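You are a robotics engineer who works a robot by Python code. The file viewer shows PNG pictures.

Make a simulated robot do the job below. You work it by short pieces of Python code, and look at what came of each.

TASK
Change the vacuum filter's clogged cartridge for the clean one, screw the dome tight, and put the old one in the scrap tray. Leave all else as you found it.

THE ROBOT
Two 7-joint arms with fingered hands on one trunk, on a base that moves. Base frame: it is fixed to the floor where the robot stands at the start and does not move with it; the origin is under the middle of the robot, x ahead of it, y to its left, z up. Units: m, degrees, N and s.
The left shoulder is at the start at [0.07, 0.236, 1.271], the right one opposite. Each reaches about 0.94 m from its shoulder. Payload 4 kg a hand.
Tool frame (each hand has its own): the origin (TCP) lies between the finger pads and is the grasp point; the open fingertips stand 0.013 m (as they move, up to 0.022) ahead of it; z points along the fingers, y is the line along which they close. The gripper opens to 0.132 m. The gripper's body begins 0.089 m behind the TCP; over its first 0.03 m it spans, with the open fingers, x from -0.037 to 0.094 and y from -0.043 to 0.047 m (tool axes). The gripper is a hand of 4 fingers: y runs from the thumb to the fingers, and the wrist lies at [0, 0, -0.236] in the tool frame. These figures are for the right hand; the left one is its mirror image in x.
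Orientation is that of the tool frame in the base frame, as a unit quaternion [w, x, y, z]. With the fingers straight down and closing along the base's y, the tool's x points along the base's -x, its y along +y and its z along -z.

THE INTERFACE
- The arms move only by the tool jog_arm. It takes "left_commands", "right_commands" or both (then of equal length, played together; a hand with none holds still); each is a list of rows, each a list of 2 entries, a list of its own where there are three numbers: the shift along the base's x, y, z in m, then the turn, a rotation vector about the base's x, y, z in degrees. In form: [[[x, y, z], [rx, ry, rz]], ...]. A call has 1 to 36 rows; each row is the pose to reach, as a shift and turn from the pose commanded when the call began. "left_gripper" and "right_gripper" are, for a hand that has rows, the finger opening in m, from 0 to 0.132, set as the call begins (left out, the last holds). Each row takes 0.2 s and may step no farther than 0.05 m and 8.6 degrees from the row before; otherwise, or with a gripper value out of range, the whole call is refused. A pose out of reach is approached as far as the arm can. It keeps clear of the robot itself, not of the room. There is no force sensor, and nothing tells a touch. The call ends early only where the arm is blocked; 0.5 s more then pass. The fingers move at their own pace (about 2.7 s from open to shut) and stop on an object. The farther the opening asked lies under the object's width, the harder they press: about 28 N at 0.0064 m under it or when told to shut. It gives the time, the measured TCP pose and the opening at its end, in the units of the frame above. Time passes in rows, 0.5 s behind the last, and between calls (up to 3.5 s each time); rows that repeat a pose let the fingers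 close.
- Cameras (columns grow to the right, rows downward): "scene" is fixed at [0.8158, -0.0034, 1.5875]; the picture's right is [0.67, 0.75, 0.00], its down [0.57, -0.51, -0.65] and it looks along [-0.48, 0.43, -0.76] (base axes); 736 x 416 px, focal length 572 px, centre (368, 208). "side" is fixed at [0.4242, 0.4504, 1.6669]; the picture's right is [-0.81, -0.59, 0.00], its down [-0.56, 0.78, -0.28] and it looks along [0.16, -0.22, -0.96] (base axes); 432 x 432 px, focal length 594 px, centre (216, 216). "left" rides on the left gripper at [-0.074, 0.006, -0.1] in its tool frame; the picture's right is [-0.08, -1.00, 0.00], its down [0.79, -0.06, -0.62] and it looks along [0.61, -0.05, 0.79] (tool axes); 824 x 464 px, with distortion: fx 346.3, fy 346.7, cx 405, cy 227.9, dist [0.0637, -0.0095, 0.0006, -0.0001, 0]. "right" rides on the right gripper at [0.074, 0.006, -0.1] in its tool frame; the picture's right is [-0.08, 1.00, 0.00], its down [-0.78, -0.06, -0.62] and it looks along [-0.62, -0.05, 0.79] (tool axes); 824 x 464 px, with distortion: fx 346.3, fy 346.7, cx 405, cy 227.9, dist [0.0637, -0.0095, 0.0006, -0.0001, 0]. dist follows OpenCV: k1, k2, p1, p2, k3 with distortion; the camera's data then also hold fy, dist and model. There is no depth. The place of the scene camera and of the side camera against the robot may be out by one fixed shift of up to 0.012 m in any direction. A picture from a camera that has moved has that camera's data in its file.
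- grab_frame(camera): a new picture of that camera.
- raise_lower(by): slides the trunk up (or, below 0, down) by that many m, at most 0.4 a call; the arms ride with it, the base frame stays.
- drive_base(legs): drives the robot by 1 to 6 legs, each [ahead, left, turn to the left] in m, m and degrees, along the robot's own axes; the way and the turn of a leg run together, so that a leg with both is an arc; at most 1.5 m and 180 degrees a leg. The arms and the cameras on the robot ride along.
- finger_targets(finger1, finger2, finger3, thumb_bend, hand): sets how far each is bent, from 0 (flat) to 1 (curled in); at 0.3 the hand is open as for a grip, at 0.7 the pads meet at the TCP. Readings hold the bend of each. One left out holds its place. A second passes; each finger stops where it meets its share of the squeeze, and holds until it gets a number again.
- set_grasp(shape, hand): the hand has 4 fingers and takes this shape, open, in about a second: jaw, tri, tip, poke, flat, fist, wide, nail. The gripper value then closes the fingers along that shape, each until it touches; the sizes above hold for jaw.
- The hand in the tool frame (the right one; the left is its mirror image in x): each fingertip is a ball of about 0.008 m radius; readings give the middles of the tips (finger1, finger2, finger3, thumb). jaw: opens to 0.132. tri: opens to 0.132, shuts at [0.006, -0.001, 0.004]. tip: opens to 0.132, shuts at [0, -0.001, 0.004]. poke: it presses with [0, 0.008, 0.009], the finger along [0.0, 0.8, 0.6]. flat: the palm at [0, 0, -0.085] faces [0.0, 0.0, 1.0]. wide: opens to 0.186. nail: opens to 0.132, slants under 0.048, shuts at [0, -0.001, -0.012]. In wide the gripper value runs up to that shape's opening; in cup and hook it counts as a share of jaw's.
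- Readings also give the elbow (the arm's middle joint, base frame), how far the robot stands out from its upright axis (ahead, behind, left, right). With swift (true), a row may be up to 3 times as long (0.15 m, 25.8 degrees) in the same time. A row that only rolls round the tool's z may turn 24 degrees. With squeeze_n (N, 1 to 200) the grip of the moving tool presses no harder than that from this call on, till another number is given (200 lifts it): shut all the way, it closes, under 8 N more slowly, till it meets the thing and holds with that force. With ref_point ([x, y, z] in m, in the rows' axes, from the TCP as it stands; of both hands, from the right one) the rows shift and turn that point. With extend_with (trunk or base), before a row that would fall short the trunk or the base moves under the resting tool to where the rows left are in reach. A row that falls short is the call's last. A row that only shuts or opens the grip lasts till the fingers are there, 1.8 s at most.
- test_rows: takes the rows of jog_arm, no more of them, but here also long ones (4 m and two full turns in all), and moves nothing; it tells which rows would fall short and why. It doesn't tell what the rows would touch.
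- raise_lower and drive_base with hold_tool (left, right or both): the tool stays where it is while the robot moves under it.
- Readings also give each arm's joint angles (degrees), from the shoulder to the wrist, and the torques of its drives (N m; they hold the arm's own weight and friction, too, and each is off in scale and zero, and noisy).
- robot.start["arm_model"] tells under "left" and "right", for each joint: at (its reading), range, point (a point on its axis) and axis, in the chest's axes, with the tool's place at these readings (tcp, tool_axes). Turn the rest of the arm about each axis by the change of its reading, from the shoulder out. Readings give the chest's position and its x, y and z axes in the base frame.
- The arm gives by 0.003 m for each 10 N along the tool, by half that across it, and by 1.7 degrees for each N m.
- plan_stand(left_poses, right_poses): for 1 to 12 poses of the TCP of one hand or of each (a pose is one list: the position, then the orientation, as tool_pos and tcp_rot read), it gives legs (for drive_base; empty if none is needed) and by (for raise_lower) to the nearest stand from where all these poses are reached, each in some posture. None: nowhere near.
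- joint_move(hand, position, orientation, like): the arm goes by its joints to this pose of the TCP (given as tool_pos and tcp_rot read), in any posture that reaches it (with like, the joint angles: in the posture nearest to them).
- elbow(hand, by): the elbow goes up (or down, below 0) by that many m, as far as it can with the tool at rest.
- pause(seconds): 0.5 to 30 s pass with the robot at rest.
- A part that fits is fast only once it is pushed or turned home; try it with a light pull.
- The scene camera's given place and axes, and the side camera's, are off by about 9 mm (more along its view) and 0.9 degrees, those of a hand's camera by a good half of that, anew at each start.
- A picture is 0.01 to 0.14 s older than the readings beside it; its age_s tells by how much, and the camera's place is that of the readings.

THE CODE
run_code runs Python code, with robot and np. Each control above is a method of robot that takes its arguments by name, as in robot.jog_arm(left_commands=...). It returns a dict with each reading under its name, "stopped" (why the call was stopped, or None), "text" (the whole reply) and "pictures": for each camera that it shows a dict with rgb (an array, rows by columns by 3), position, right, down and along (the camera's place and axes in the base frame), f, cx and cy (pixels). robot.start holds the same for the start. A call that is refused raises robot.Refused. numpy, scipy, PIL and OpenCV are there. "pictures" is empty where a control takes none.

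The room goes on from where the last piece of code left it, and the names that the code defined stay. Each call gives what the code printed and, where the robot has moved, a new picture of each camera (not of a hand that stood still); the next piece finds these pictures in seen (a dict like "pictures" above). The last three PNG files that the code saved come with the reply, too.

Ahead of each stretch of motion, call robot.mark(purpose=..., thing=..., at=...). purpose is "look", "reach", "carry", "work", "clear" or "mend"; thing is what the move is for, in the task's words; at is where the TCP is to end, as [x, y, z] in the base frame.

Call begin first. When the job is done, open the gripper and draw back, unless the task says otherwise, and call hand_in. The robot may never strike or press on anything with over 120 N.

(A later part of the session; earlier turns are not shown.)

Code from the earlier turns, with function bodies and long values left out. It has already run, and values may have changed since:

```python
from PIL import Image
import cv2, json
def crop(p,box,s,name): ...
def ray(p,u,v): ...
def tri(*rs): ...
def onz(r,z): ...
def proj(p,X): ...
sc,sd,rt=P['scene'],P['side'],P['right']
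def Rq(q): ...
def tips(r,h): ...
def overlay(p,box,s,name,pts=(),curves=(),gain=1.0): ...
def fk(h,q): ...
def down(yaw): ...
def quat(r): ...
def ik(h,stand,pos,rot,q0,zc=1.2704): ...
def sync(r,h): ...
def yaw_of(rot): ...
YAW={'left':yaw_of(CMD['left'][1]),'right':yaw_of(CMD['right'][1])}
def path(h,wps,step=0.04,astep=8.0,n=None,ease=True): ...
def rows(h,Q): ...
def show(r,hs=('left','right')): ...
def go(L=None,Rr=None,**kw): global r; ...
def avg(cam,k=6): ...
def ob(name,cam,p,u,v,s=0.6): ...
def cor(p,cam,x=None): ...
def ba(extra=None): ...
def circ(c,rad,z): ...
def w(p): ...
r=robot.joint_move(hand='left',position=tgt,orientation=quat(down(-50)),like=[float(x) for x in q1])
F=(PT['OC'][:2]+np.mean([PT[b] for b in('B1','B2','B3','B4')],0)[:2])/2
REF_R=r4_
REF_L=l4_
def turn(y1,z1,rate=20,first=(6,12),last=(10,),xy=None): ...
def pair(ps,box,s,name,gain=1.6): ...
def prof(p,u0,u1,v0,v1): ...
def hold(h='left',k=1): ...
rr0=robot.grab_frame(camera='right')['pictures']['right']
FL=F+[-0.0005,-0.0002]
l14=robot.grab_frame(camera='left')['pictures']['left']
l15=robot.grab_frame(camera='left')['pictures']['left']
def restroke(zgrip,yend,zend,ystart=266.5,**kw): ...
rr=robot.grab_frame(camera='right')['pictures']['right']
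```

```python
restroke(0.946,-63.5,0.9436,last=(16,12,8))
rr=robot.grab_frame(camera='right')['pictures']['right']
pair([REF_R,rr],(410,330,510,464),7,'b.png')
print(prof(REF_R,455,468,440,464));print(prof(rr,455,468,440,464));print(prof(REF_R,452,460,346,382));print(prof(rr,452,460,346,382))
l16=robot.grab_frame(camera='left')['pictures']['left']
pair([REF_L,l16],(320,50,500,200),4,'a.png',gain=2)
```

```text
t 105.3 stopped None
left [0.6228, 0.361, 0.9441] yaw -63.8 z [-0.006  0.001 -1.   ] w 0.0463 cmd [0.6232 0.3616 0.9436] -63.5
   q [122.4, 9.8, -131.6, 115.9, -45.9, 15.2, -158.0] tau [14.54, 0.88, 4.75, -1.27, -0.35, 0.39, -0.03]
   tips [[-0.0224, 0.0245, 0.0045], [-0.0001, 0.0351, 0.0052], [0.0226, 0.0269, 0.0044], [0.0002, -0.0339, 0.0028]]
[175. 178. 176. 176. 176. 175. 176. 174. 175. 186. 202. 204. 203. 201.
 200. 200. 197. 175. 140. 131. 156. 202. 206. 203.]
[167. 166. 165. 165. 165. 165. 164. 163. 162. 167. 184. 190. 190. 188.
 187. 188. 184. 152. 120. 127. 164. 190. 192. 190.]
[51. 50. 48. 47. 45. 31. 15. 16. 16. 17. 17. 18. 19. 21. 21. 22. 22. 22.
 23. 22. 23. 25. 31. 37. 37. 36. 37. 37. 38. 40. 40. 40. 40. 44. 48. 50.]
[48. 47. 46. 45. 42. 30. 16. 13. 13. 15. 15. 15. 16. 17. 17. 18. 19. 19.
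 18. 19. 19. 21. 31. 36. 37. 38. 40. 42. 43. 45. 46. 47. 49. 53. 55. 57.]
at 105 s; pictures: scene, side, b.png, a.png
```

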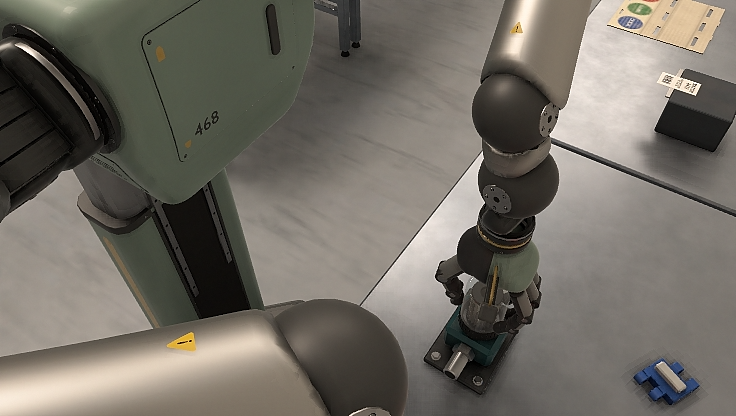

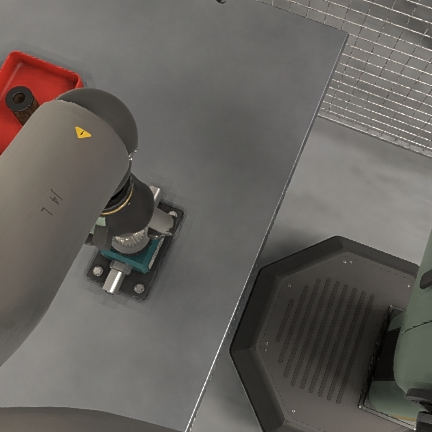

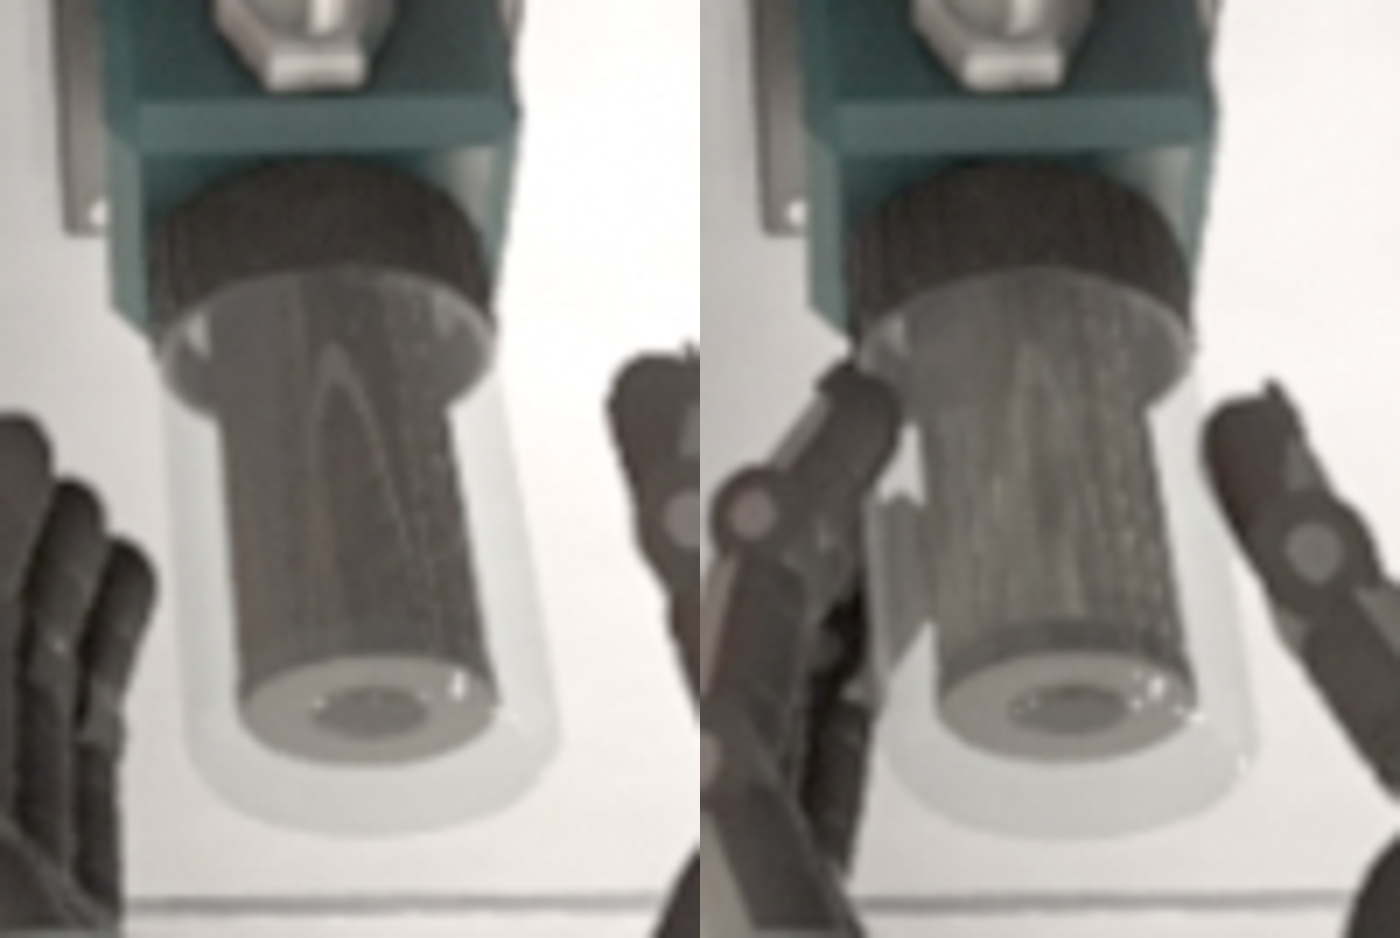

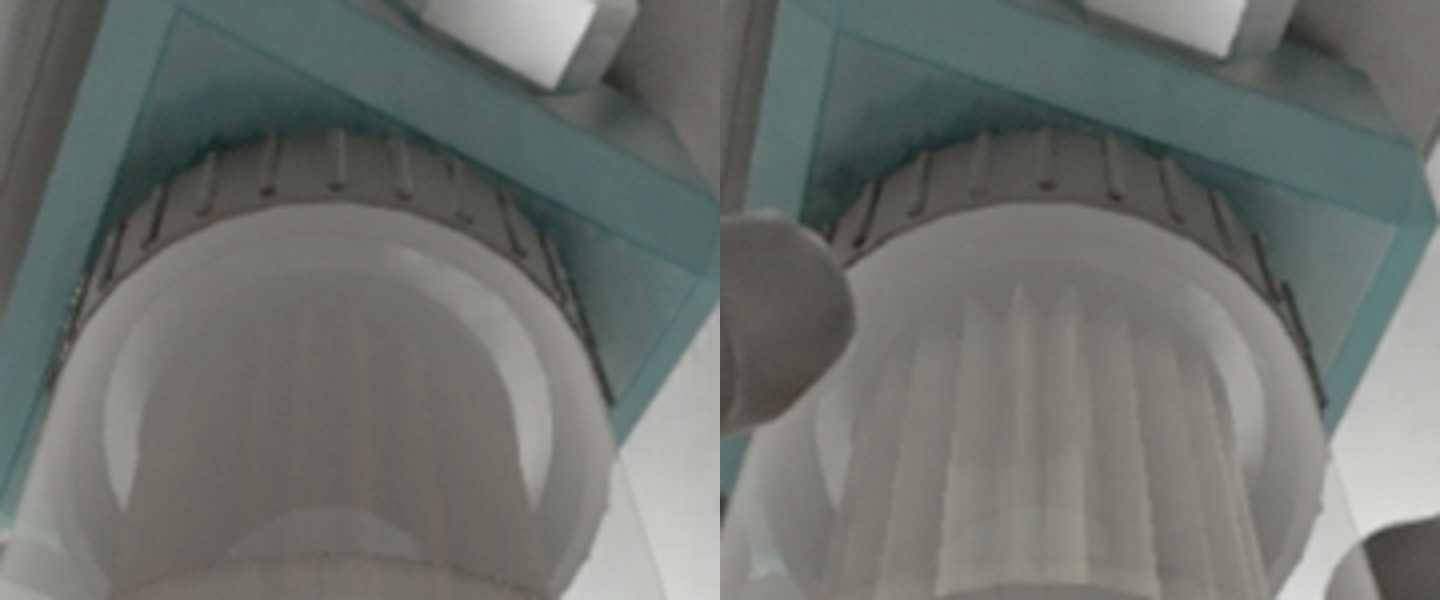

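```python
go(L=np.vstack([hold(),turn(116.5,0.9445,rate=23.5,first=(14,),last=(14,))]),left_gripper=0.072)
go(L=np.vstack([hold(),turn(66.5,0.9438,rate=15,first=(10,),last=(10,))]),left_gripper=0.0)
def st7():
    y=yaw_of(Rq(r['left_tcp_rot'])); lag=(y-YAW['left']+180)%360-180
    print('cmd',YAW['left'],'lag %.1f'%lag,'tau7',r['left_joint torques'][6],'z',r['left_tool_pos'][2],'w',r['left_grip_width'],r['stopped']);return r['left_joint torques'][6]
tq=st7();LS=[robot.grab_frame(camera='left')['pictures']['left']]
k=0
while abs(tq)<0.25 and not r['stopped'] and k<4:
    y=YAW['left'];go(L=np.array([[*F,0.9436,y-10],[*F,0.9436,y-20]]));tq=st7();k+=1
    LS.append(robot.grab_frame(camera='left')['pictures']['left'])
show(r,('left',))
pair(LS[-3:],(340,70,470,140),4,'a.png',gain=2)
```

```text
cmd 66.5 lag 0.1 tau7 -0.04 z 0.9443 w 0.0466 None
cmd 46.5 lag -0.1 tau7 0.01 z 0.9441 w 0.0466 None
cmd 26.5 lag 0.2 tau7 -0.08 z 0.9434 w 0.0463 None
cmd 6.5 lag 0.0 tau7 -0.04 z 0.9431 w 0.0463 None
cmd -13.5 lag 0.3 tau7 -0.13 z 0.943 w 0.0462 None
t 114.3 stopped None
left [0.6225, 0.3619, 0.943] yaw -13.2 z [-0.002  0.004 -1.   ] w 0.0462 cmd [0.6232 0.3616 0.9436] -13.5
   q [118.4, 12.9, -126.4, 115.6, -52.7, 12.9, -109.3] tau [14.73, 0.19, 7.45, -1.75, 1.9, 0.01, -0.13]
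   tips [[-0.0227, 0.0257, 0.0056], [-0.0003, 0.0337, 0.0043], [0.0229, 0.0223, 0.0039], [-0.0001, -0.0356, 0.0032]]
at 114 s; pictures: scene, left, side, a.png
```

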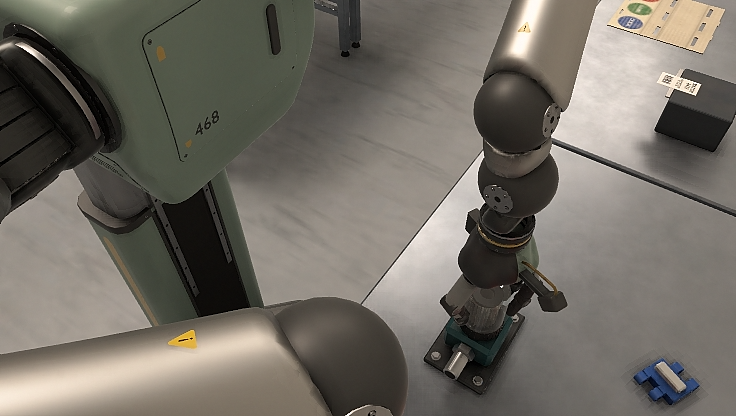

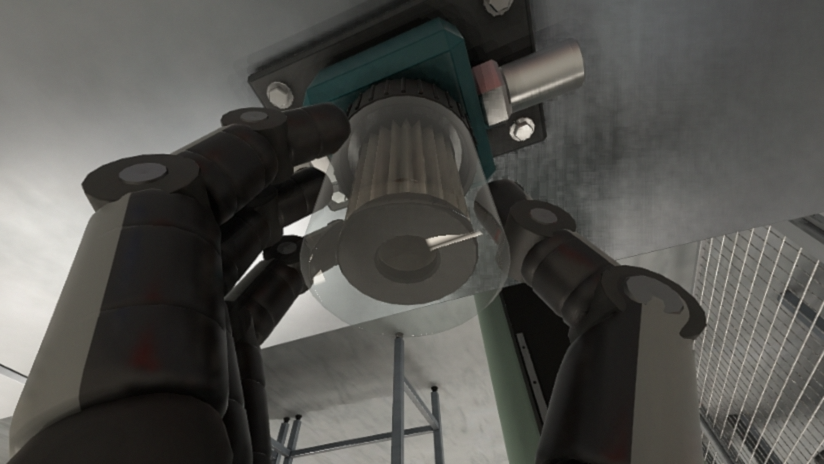

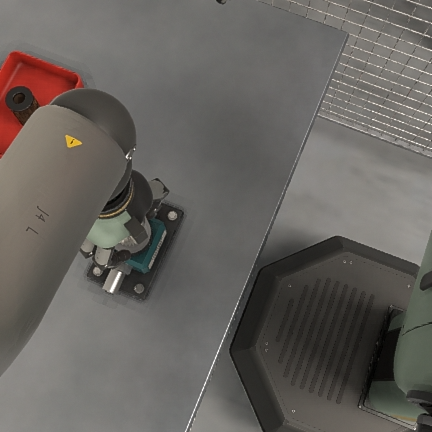

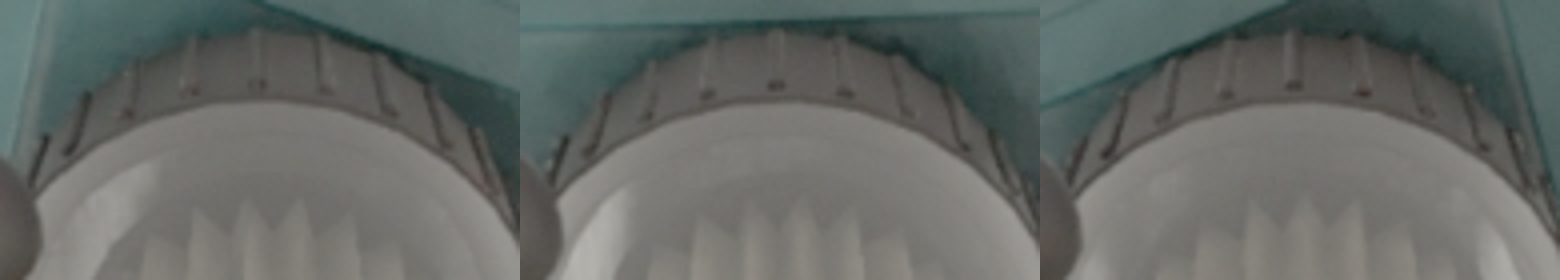

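```python
k=0
while abs(tq)<0.45 and not r['stopped'] and k<3:
    y=YAW['left'];go(L=np.array([[*F,0.9434,y-6],[*F,0.9434,y-12],[*F,0.9434,y-18]]));tq=st7();k+=1
    LS.append(robot.grab_frame(camera='left')['pictures']['left'])
show(r,('left',))
pair(LS[-3:],(340,70,470,140),4,'a.png',gain=2)
rr=robot.grab_frame(camera='right')['pictures']['right']
print(prof(REF_R,455,468,440,464));print(prof(rr,455,468,440,464));print(prof(REF_R,452,460,346,382));print(prof(rr,452,460,346,382))
```

```text
cmd -31.5 lag 0.5 tau7 -0.33 z 0.942 w 0.0462 None
cmd -49.5 lag 1.4 tau7 -0.61 z 0.942 w 0.0453 None
t 116.2 stopped None
left [0.622, 0.3658, 0.942] yaw -48.1 z [ 0.002  0.005 -1.   ] w 0.0453 cmd [0.6232 0.3616 0.9434] -49.5
   q [120.8, 11.4, -129.6, 116.3, -48.8, 13.7, -143.0] tau [16.14, -0.83, 9.83, -2.61, 3.52, -0.45, -0.61]
   tips [[-0.0225, 0.0279, 0.0054], [-0.0003, 0.0337, 0.0043], [0.0222, 0.0192, 0.0049], [0.0002, -0.0355, 0.0027]]
[175. 178. 176. 176. 176. 175. 176. 174. 175. 186. 202. 204. 203. 201.
 200. 200. 197. 175. 140. 131. 156. 202. 206. 203.]
[177. 175. 174. 174. 173. 173. 172. 171. 182. 199. 201. 200. 200. 198.
 197. 197. 194. 165. 131. 130. 160. 199. 203. 201.]
[51. 50. 48. 47. 45. 31. 15. 16. 16. 17. 17. 18. 19. 21. 21. 22. 22. 22.
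 23. 22. 23. 25. 31. 37. 37. 36. 37. 37. 38. 40. 40. 40. 40. 44. 48. 50.]
[49. 49. 49. 47. 35. 17. 13. 15. 16. 17. 18. 19. 20. 20. 20. 20. 21. 21.
 22. 24. 28. 37. 39. 38. 42. 44. 45. 46. 47. 48. 48. 49. 51. 53. 57. 60.]
at 116 s; pictures: scene, left, side, a.png
```

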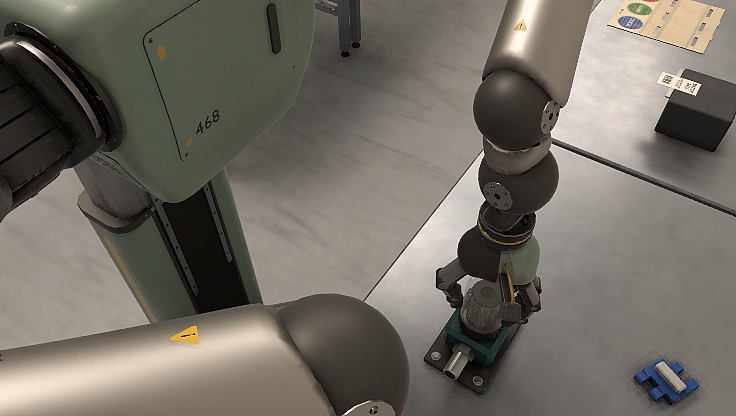

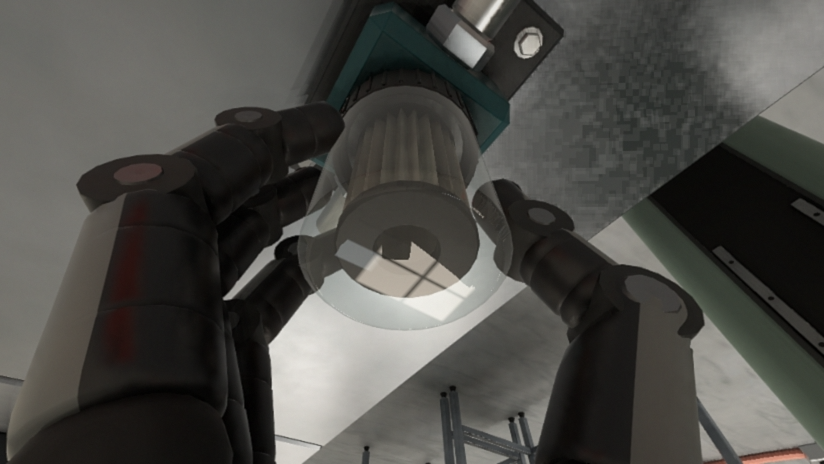

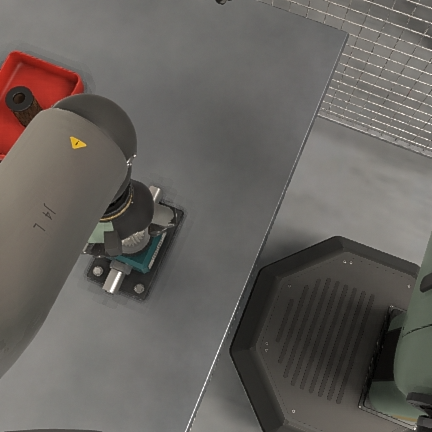

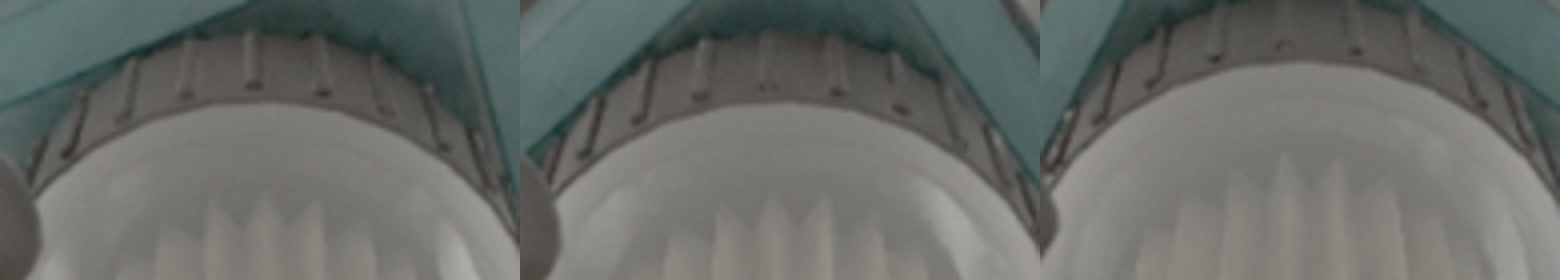

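```python
y=YAW['left'];go(L=np.array([[*F,0.9434,y-3.5],[*F,0.9434,y-7]]));tq=st7();show(r,('left',))
LS.append(robot.grab_frame(camera='left')['pictures']['left'])
def unwrap(p,z0=0.905,z1=0.9185,rad=0.029,c=None):
    c=F if c is None else c
    q=cor(p,'left');a0=np.degrees(np.arctan2(*(q['position'][:2]-c)[::-1]))
    A=np.radians(np.arange(-100,10,0.125));Z=np.linspace(z0,z1,40)
    X=np.array([[c[0]+rad*np.cos(a),c[1]+rad*np.sin(a),z] for z in Z for a in A])
    uv=proj(q,X).reshape(len(Z),len(A),2).astype(np.float32)-0.5
    g=cv2.remap(p['rgb'],uv[...,0],uv[...,1],cv2.INTER_CUBIC)
    return np.clip(255*(g/255.)**0.5*1.6,0,255).astype(np.uint8)
im=np.vstack([np.vstack([unwrap(p,0.895,0.925),np.full((4,880,3),255,np.uint8)]) for p in [REF_L]+LS[-5:]])
Image.fromarray(im).resize((1320,im.shape[0]*3)).save('b.png')
pair(LS[-3:],(340,55,470,125),4,'a.png',gain=2)
```

```text
cmd -56.5 lag 1.7 tau7 -0.76 z 0.9429 w 0.0446 None
t 117.2 stopped None
left [0.6214, 0.3667, 0.9429] yaw -54.8 z [ 0.002  0.008 -1.   ] w 0.0446 cmd [0.6232 0.3616 0.9434] -56.5
   q [121.7, 10.6, -131.0, 116.3, -47.2, 14.2, -149.4] tau [15.8, -0.86, 9.56, -3.52, 4.09, -0.79, -0.76]
   tips [[-0.0234, 0.0286, 0.0059], [0.0005, 0.0334, 0.0047], [0.0226, 0.0168, 0.0041], [0.0002, -0.0355, 0.0027]]
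at 117 s; pictures: scene, left, side, b.png, a.png
```

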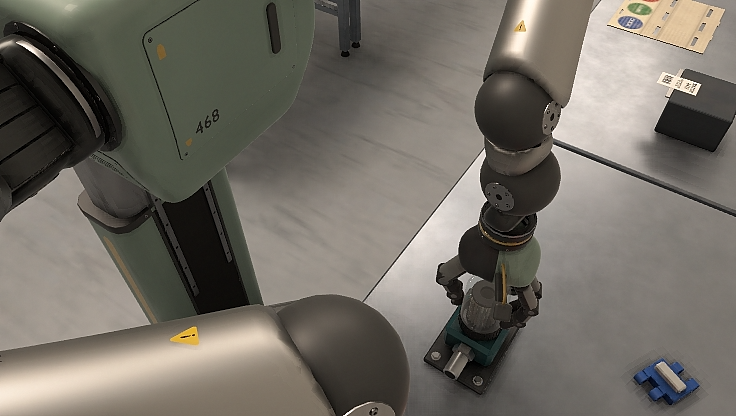

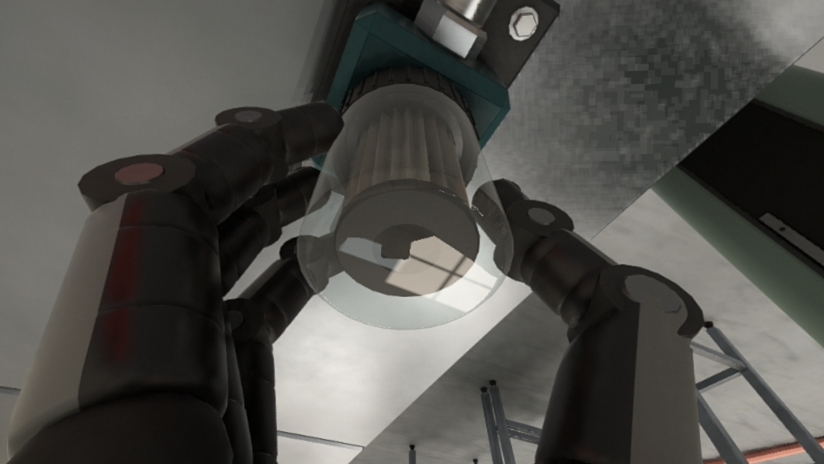

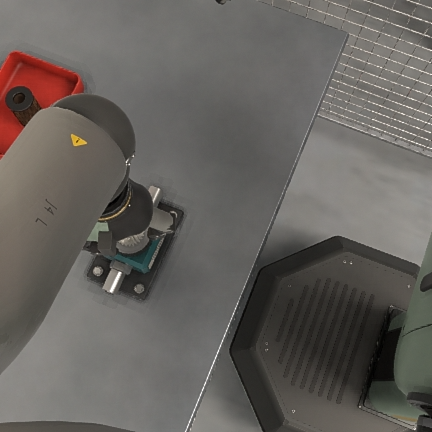

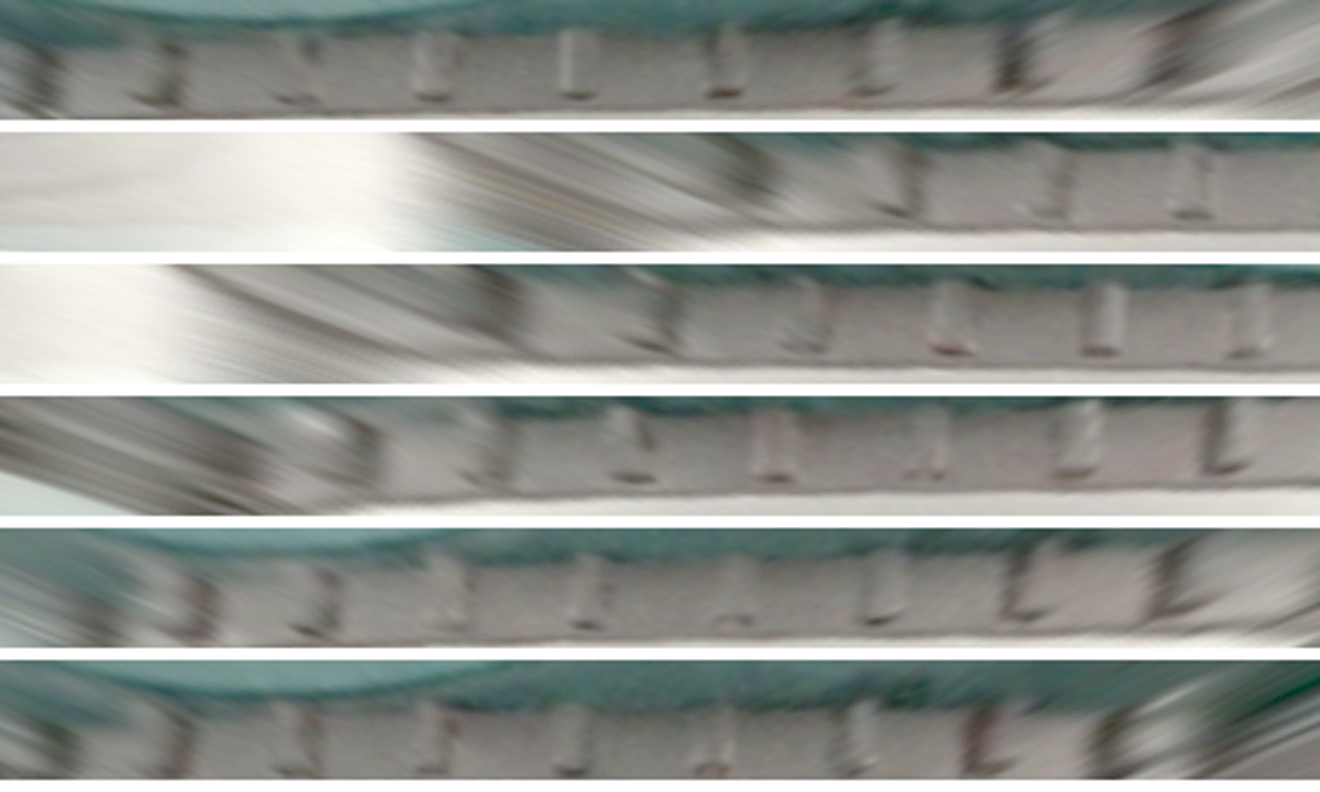

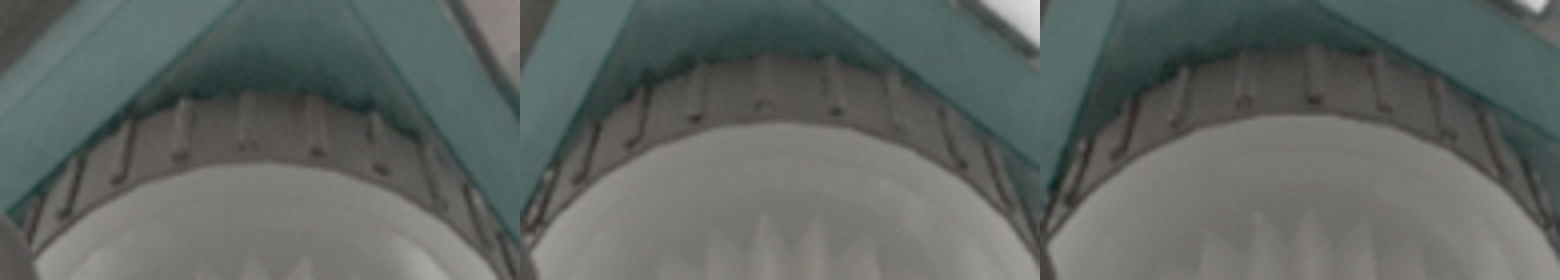

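```python
robot.mark(purpose="clear",thing="dome",at=[0.60,0.46,1.07])
go(L=hold(),left_gripper=0.085);show(r,('left',))
l17=robot.grab_frame(camera='left')['pictures']['left']
rrA=avg('right',4)
im=np.vstack([np.vstack([unwrap(p,0.895,0.925),np.full((4,880,3),255,np.uint8)]) for p in [REF_L,LS[-1],l17]])
Image.fromarray(im).resize((1320,im.shape[0]*3)).save('b.png')
pair([REF_L,l17],(280,20,530,350),3,'a.png',gain=1.8)
pair([REF_R,rrA],(410,330,510,464),7,'c.png')
print(prof(REF_R,455,468,440,464));print(prof(rrA,455,468,440,464));print(prof(REF_R,452,460,336,382));print(prof(rrA,452,460,336,382))
```

```text
t 119.2 stopped None
left [0.6215, 0.3604, 0.9433] yaw -56.5 z [ 0.003  0.001 -1.   ] w 0.0856 cmd [0.6232 0.3616 0.9434] -56.5
   q [121.8, 10.3, -130.8, 116.1, -46.8, 14.4, -150.9] tau [14.97, 1.24, 5.12, -1.8, -0.1, -0.02, 0.01]
   tips [[-0.0232, 0.0504, 0.0049], [0.0003, 0.0507, 0.0042], [0.0228, 0.0516, 0.0037], [0.0, -0.0526, 0.0034]]
[175. 178. 176. 176. 176. 175. 176. 174. 175. 186. 202. 204. 203. 201.
 200. 200. 197. 175. 140. 131. 156. 202. 206. 203.]
[168. 166. 165. 165. 165. 165. 164. 162. 165. 184. 191. 190. 189. 188.
 187. 188. 184. 152. 121. 129. 167. 191. 192. 190.]
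[ 98. 117. 149. 149. 119.  91.  49.  24.  41.  50.  51.  50.  48.  47.
  45.  31.  15.  16.  16.  17.  17.  18.  19.  21.  21.  22.  22.  22.
  23.  22.  23.  25.  31.  37.  37.  36.  37.  37.  38.  40.  40.  40.
  40.  44.  48.  50.]
[ 88. 106. 136. 136. 105.  78.  38.  20.  38.  46.  46.  45.  44.  44.
  41.  27.  13.  12.  14.  15.  15.  16.  18.  18.  18.  18.  18.  19.
  19.  19.  20.  24.  32.  36.  36.  39.  41.  43.  44.  45.  46.  47.
  49.  53.  56.  58.]
at 119 s; pictures: scene, left, side, b.png, a.png, c.png
```

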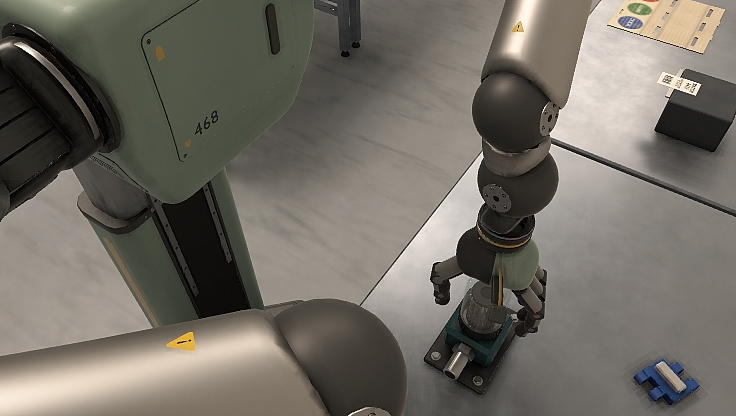

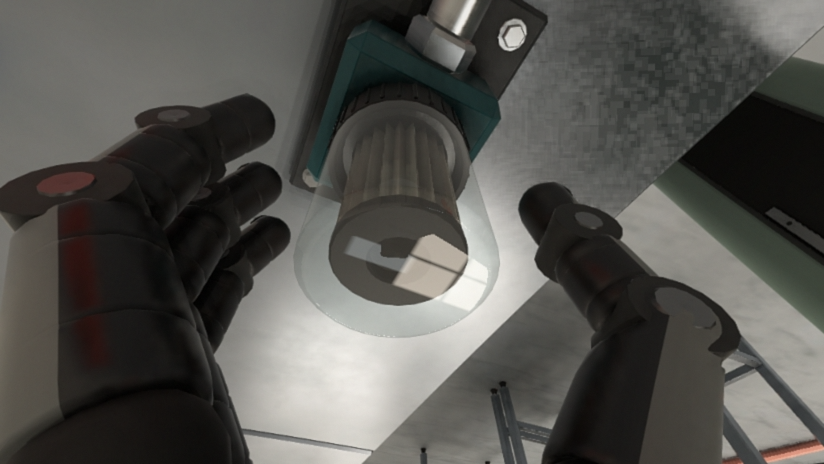

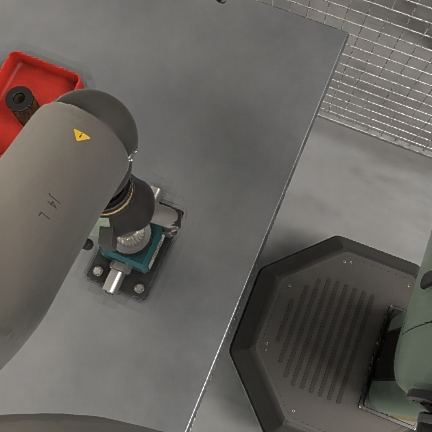

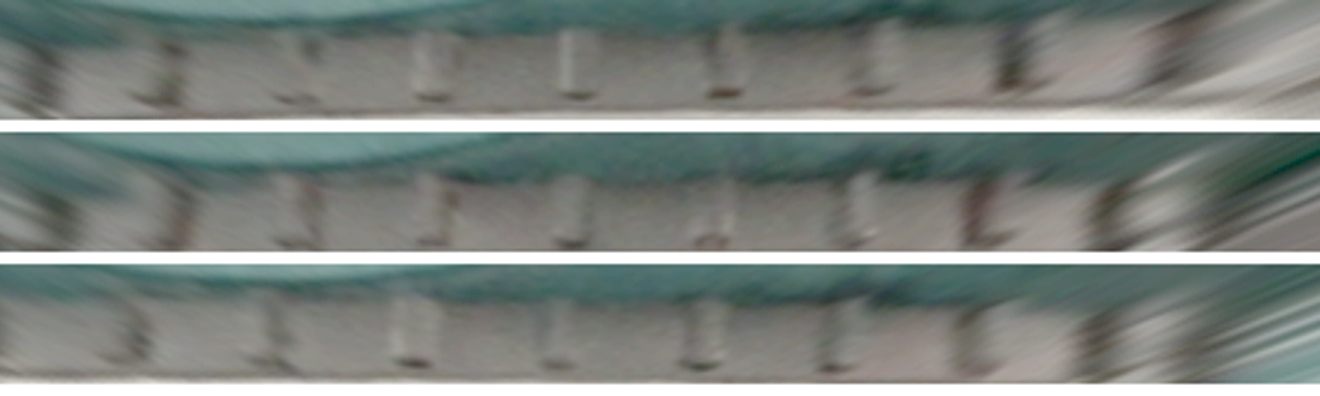

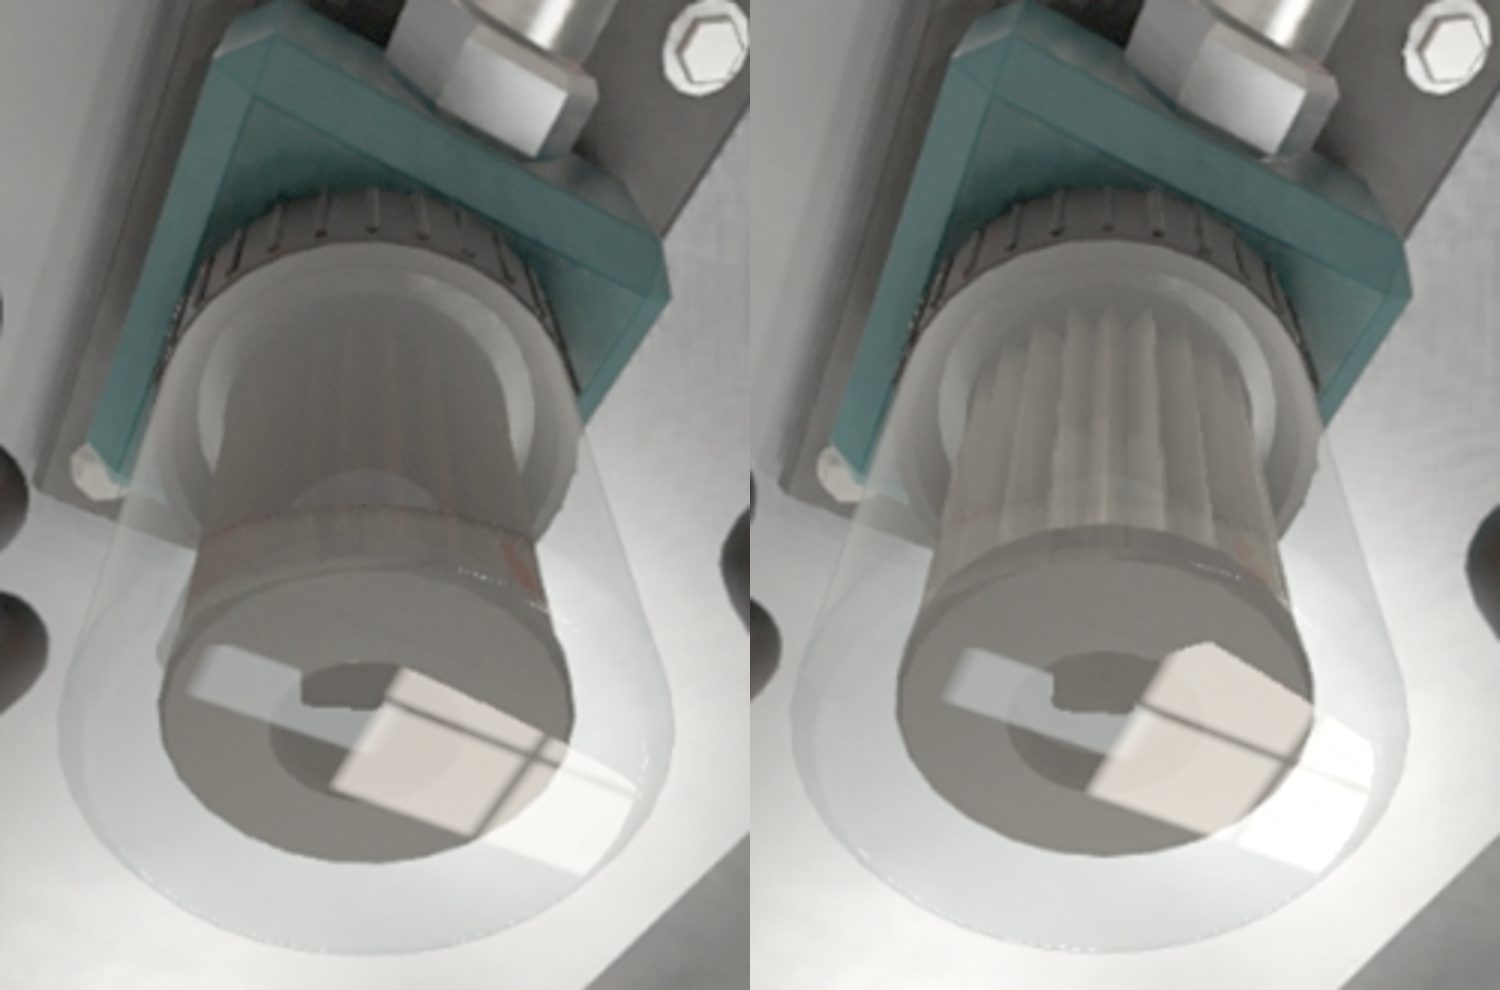

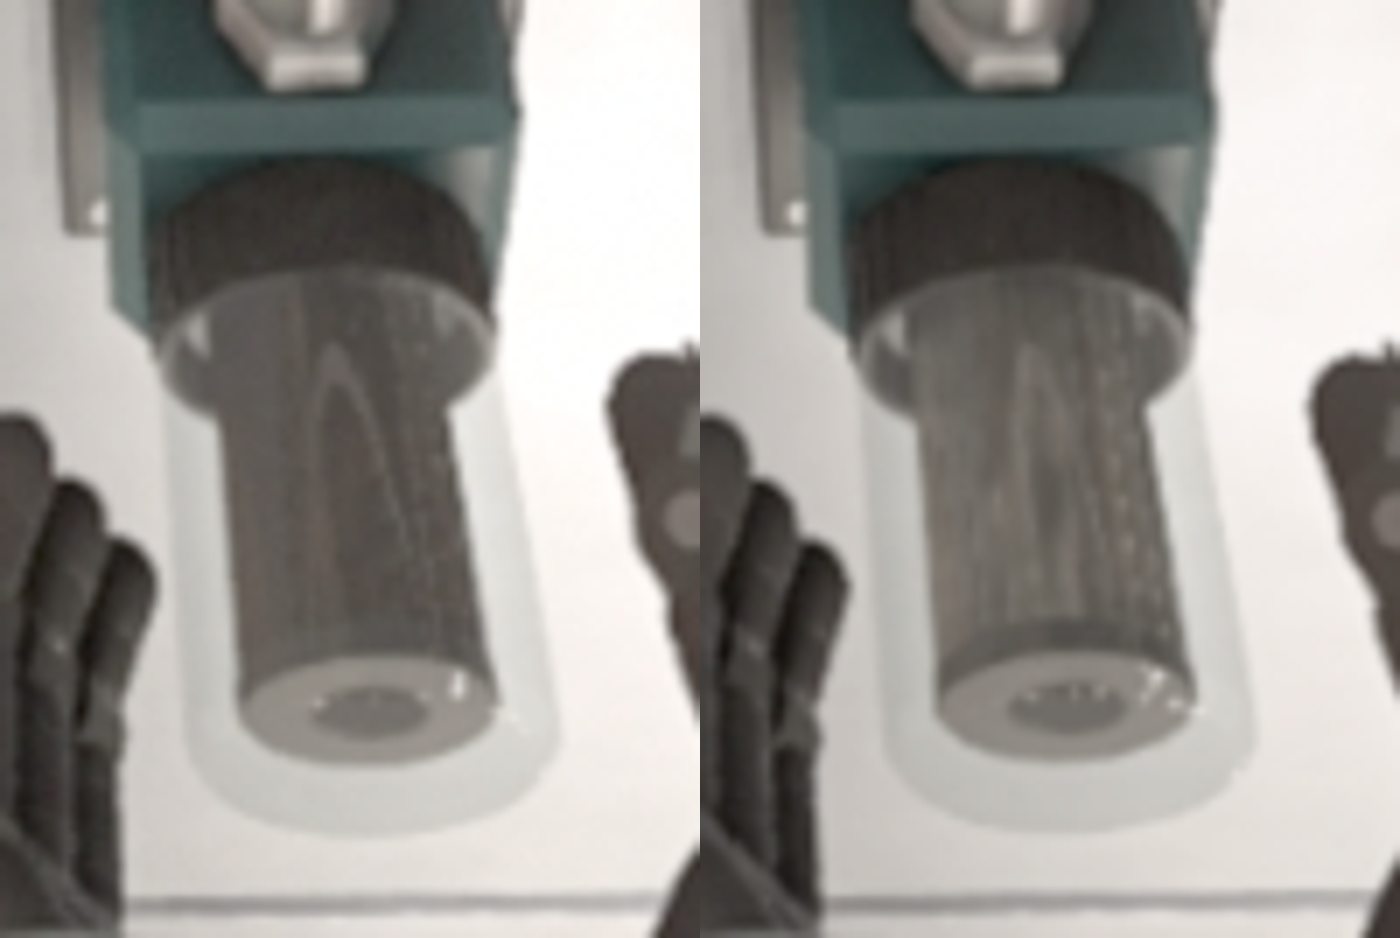

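```python
robot.mark(purpose="clear",thing="dome",at=[0.565,0.48,1.08])
Q=path('left',[[*F,1.01,-56.5],[0.605,0.40,1.06,-52],[0.565,0.48,1.08,-42]],step=0.035)
go(L=Q,left_gripper=0.11);show(r)
sE=robot.grab_frame(camera='side')['pictures']['side'];cE=robot.grab_frame(camera='scene')['pictures']['scene']
pair([sd,sE],(0,0,240,320),3,'a.png',gain=1.2)
pair([sc,cE],(410,255,540,405),5,'b.png',gain=1.4)
```

```text
t 121.4 stopped None
left [0.5657, 0.4782, 1.0802] yaw -42.1 z [ 0.001  0.002 -1.   ] w 0.1094 cmd [0.565 0.48  1.08 ] -42.0
   q [142.3, 36.1, -129.1, 129.8, -60.9, 28.2, -149.5] tau [12.08, -3.27, 5.44, -3.39, -0.01, -0.07, 0.01]
   tips [[-0.0227, 0.0626, 0.0063], [-0.0001, 0.0622, 0.0053], [0.0221, 0.0619, 0.0051], [0.0005, -0.0648, 0.003]]
right [0.7393, 0.0473, 1.0283] yaw -256.0 z [-0.003  0.002 -1.   ] w 0.0703 cmd [0.74 0.05 1.03] 104.0
   q [126.5, 49.0, -124.8, 116.2, -74.3, 18.0, -27.2] tau [17.28, -5.44, 9.59, -2.38, 0.06, -0.04, -0.14]
   tips [[0.0228, 0.0432, 0.0044], [-0.0001, 0.0433, 0.0058], [-0.0231, 0.0418, 0.0051], [-0.0003, -0.045, 0.0029]]
at 121 s; pictures: scene, left, side, a.png, b.png
```

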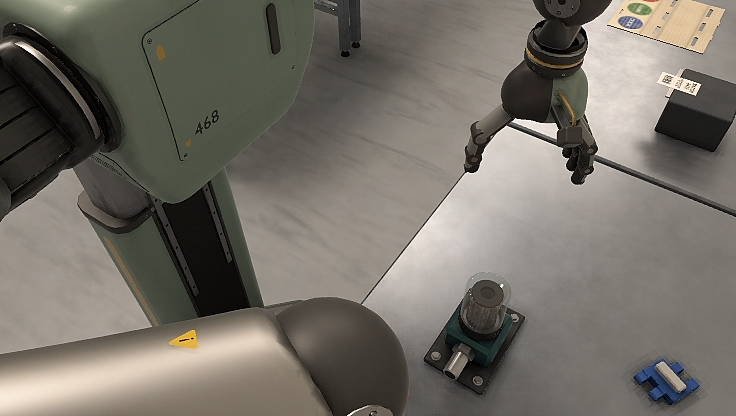

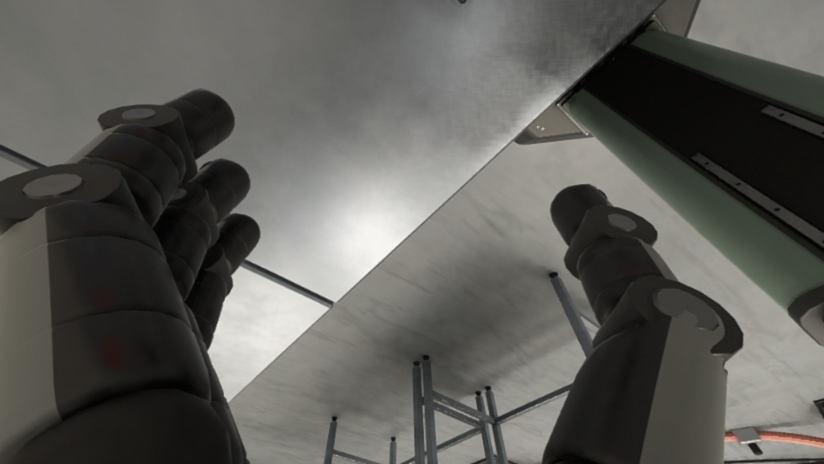

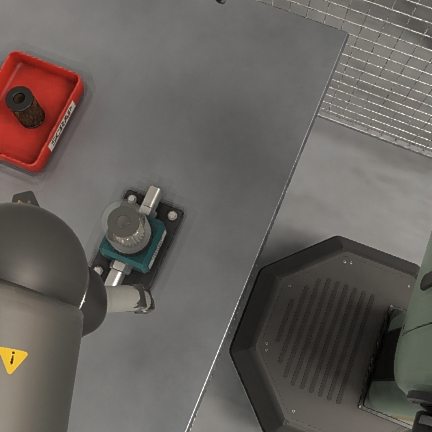

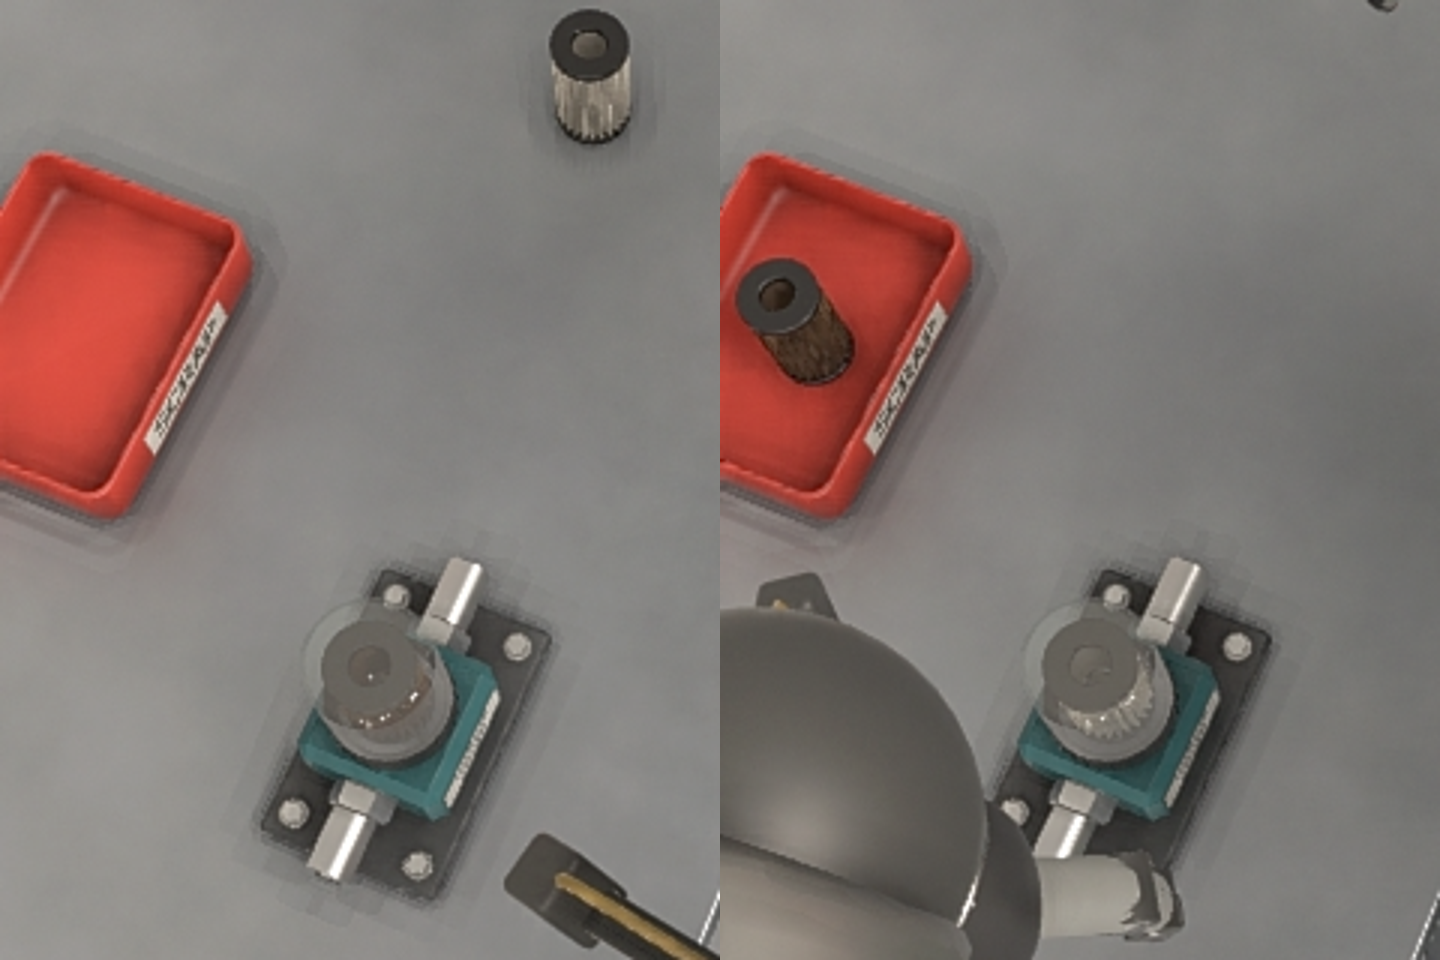

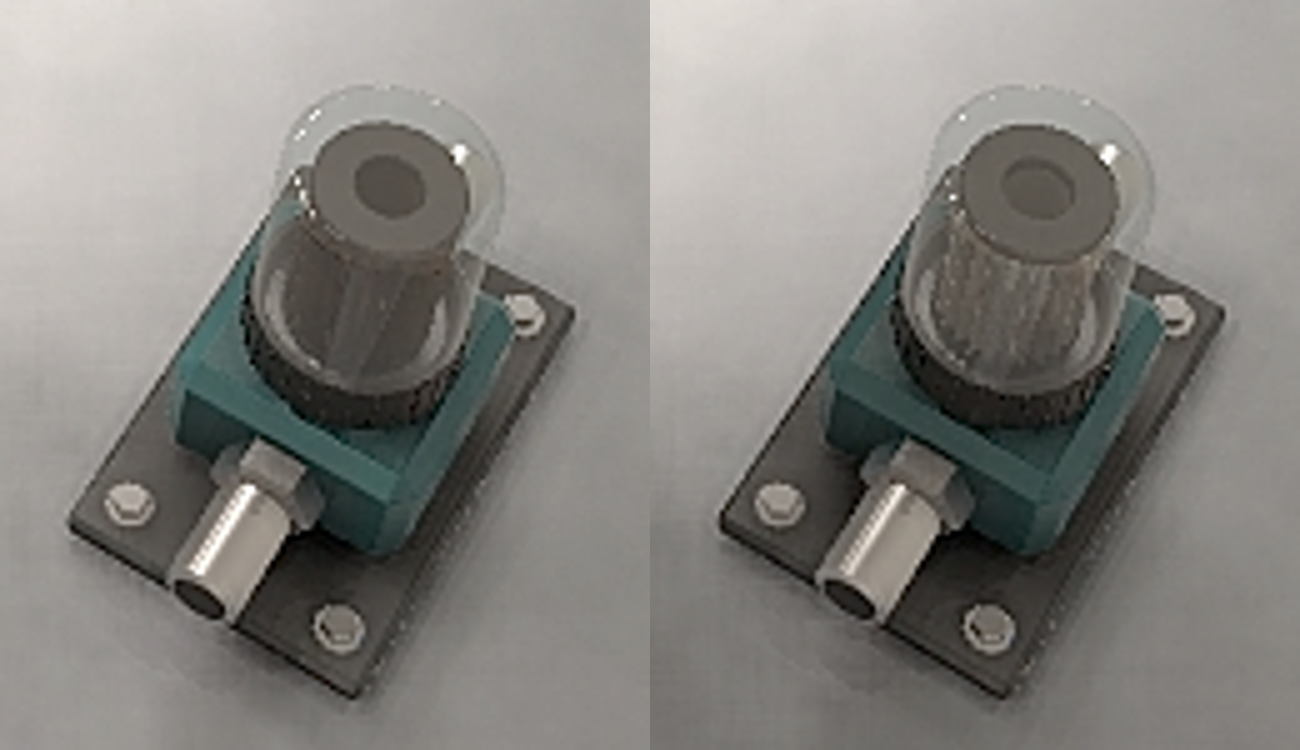

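Request:
hand_in()

```text
Handed in.
```

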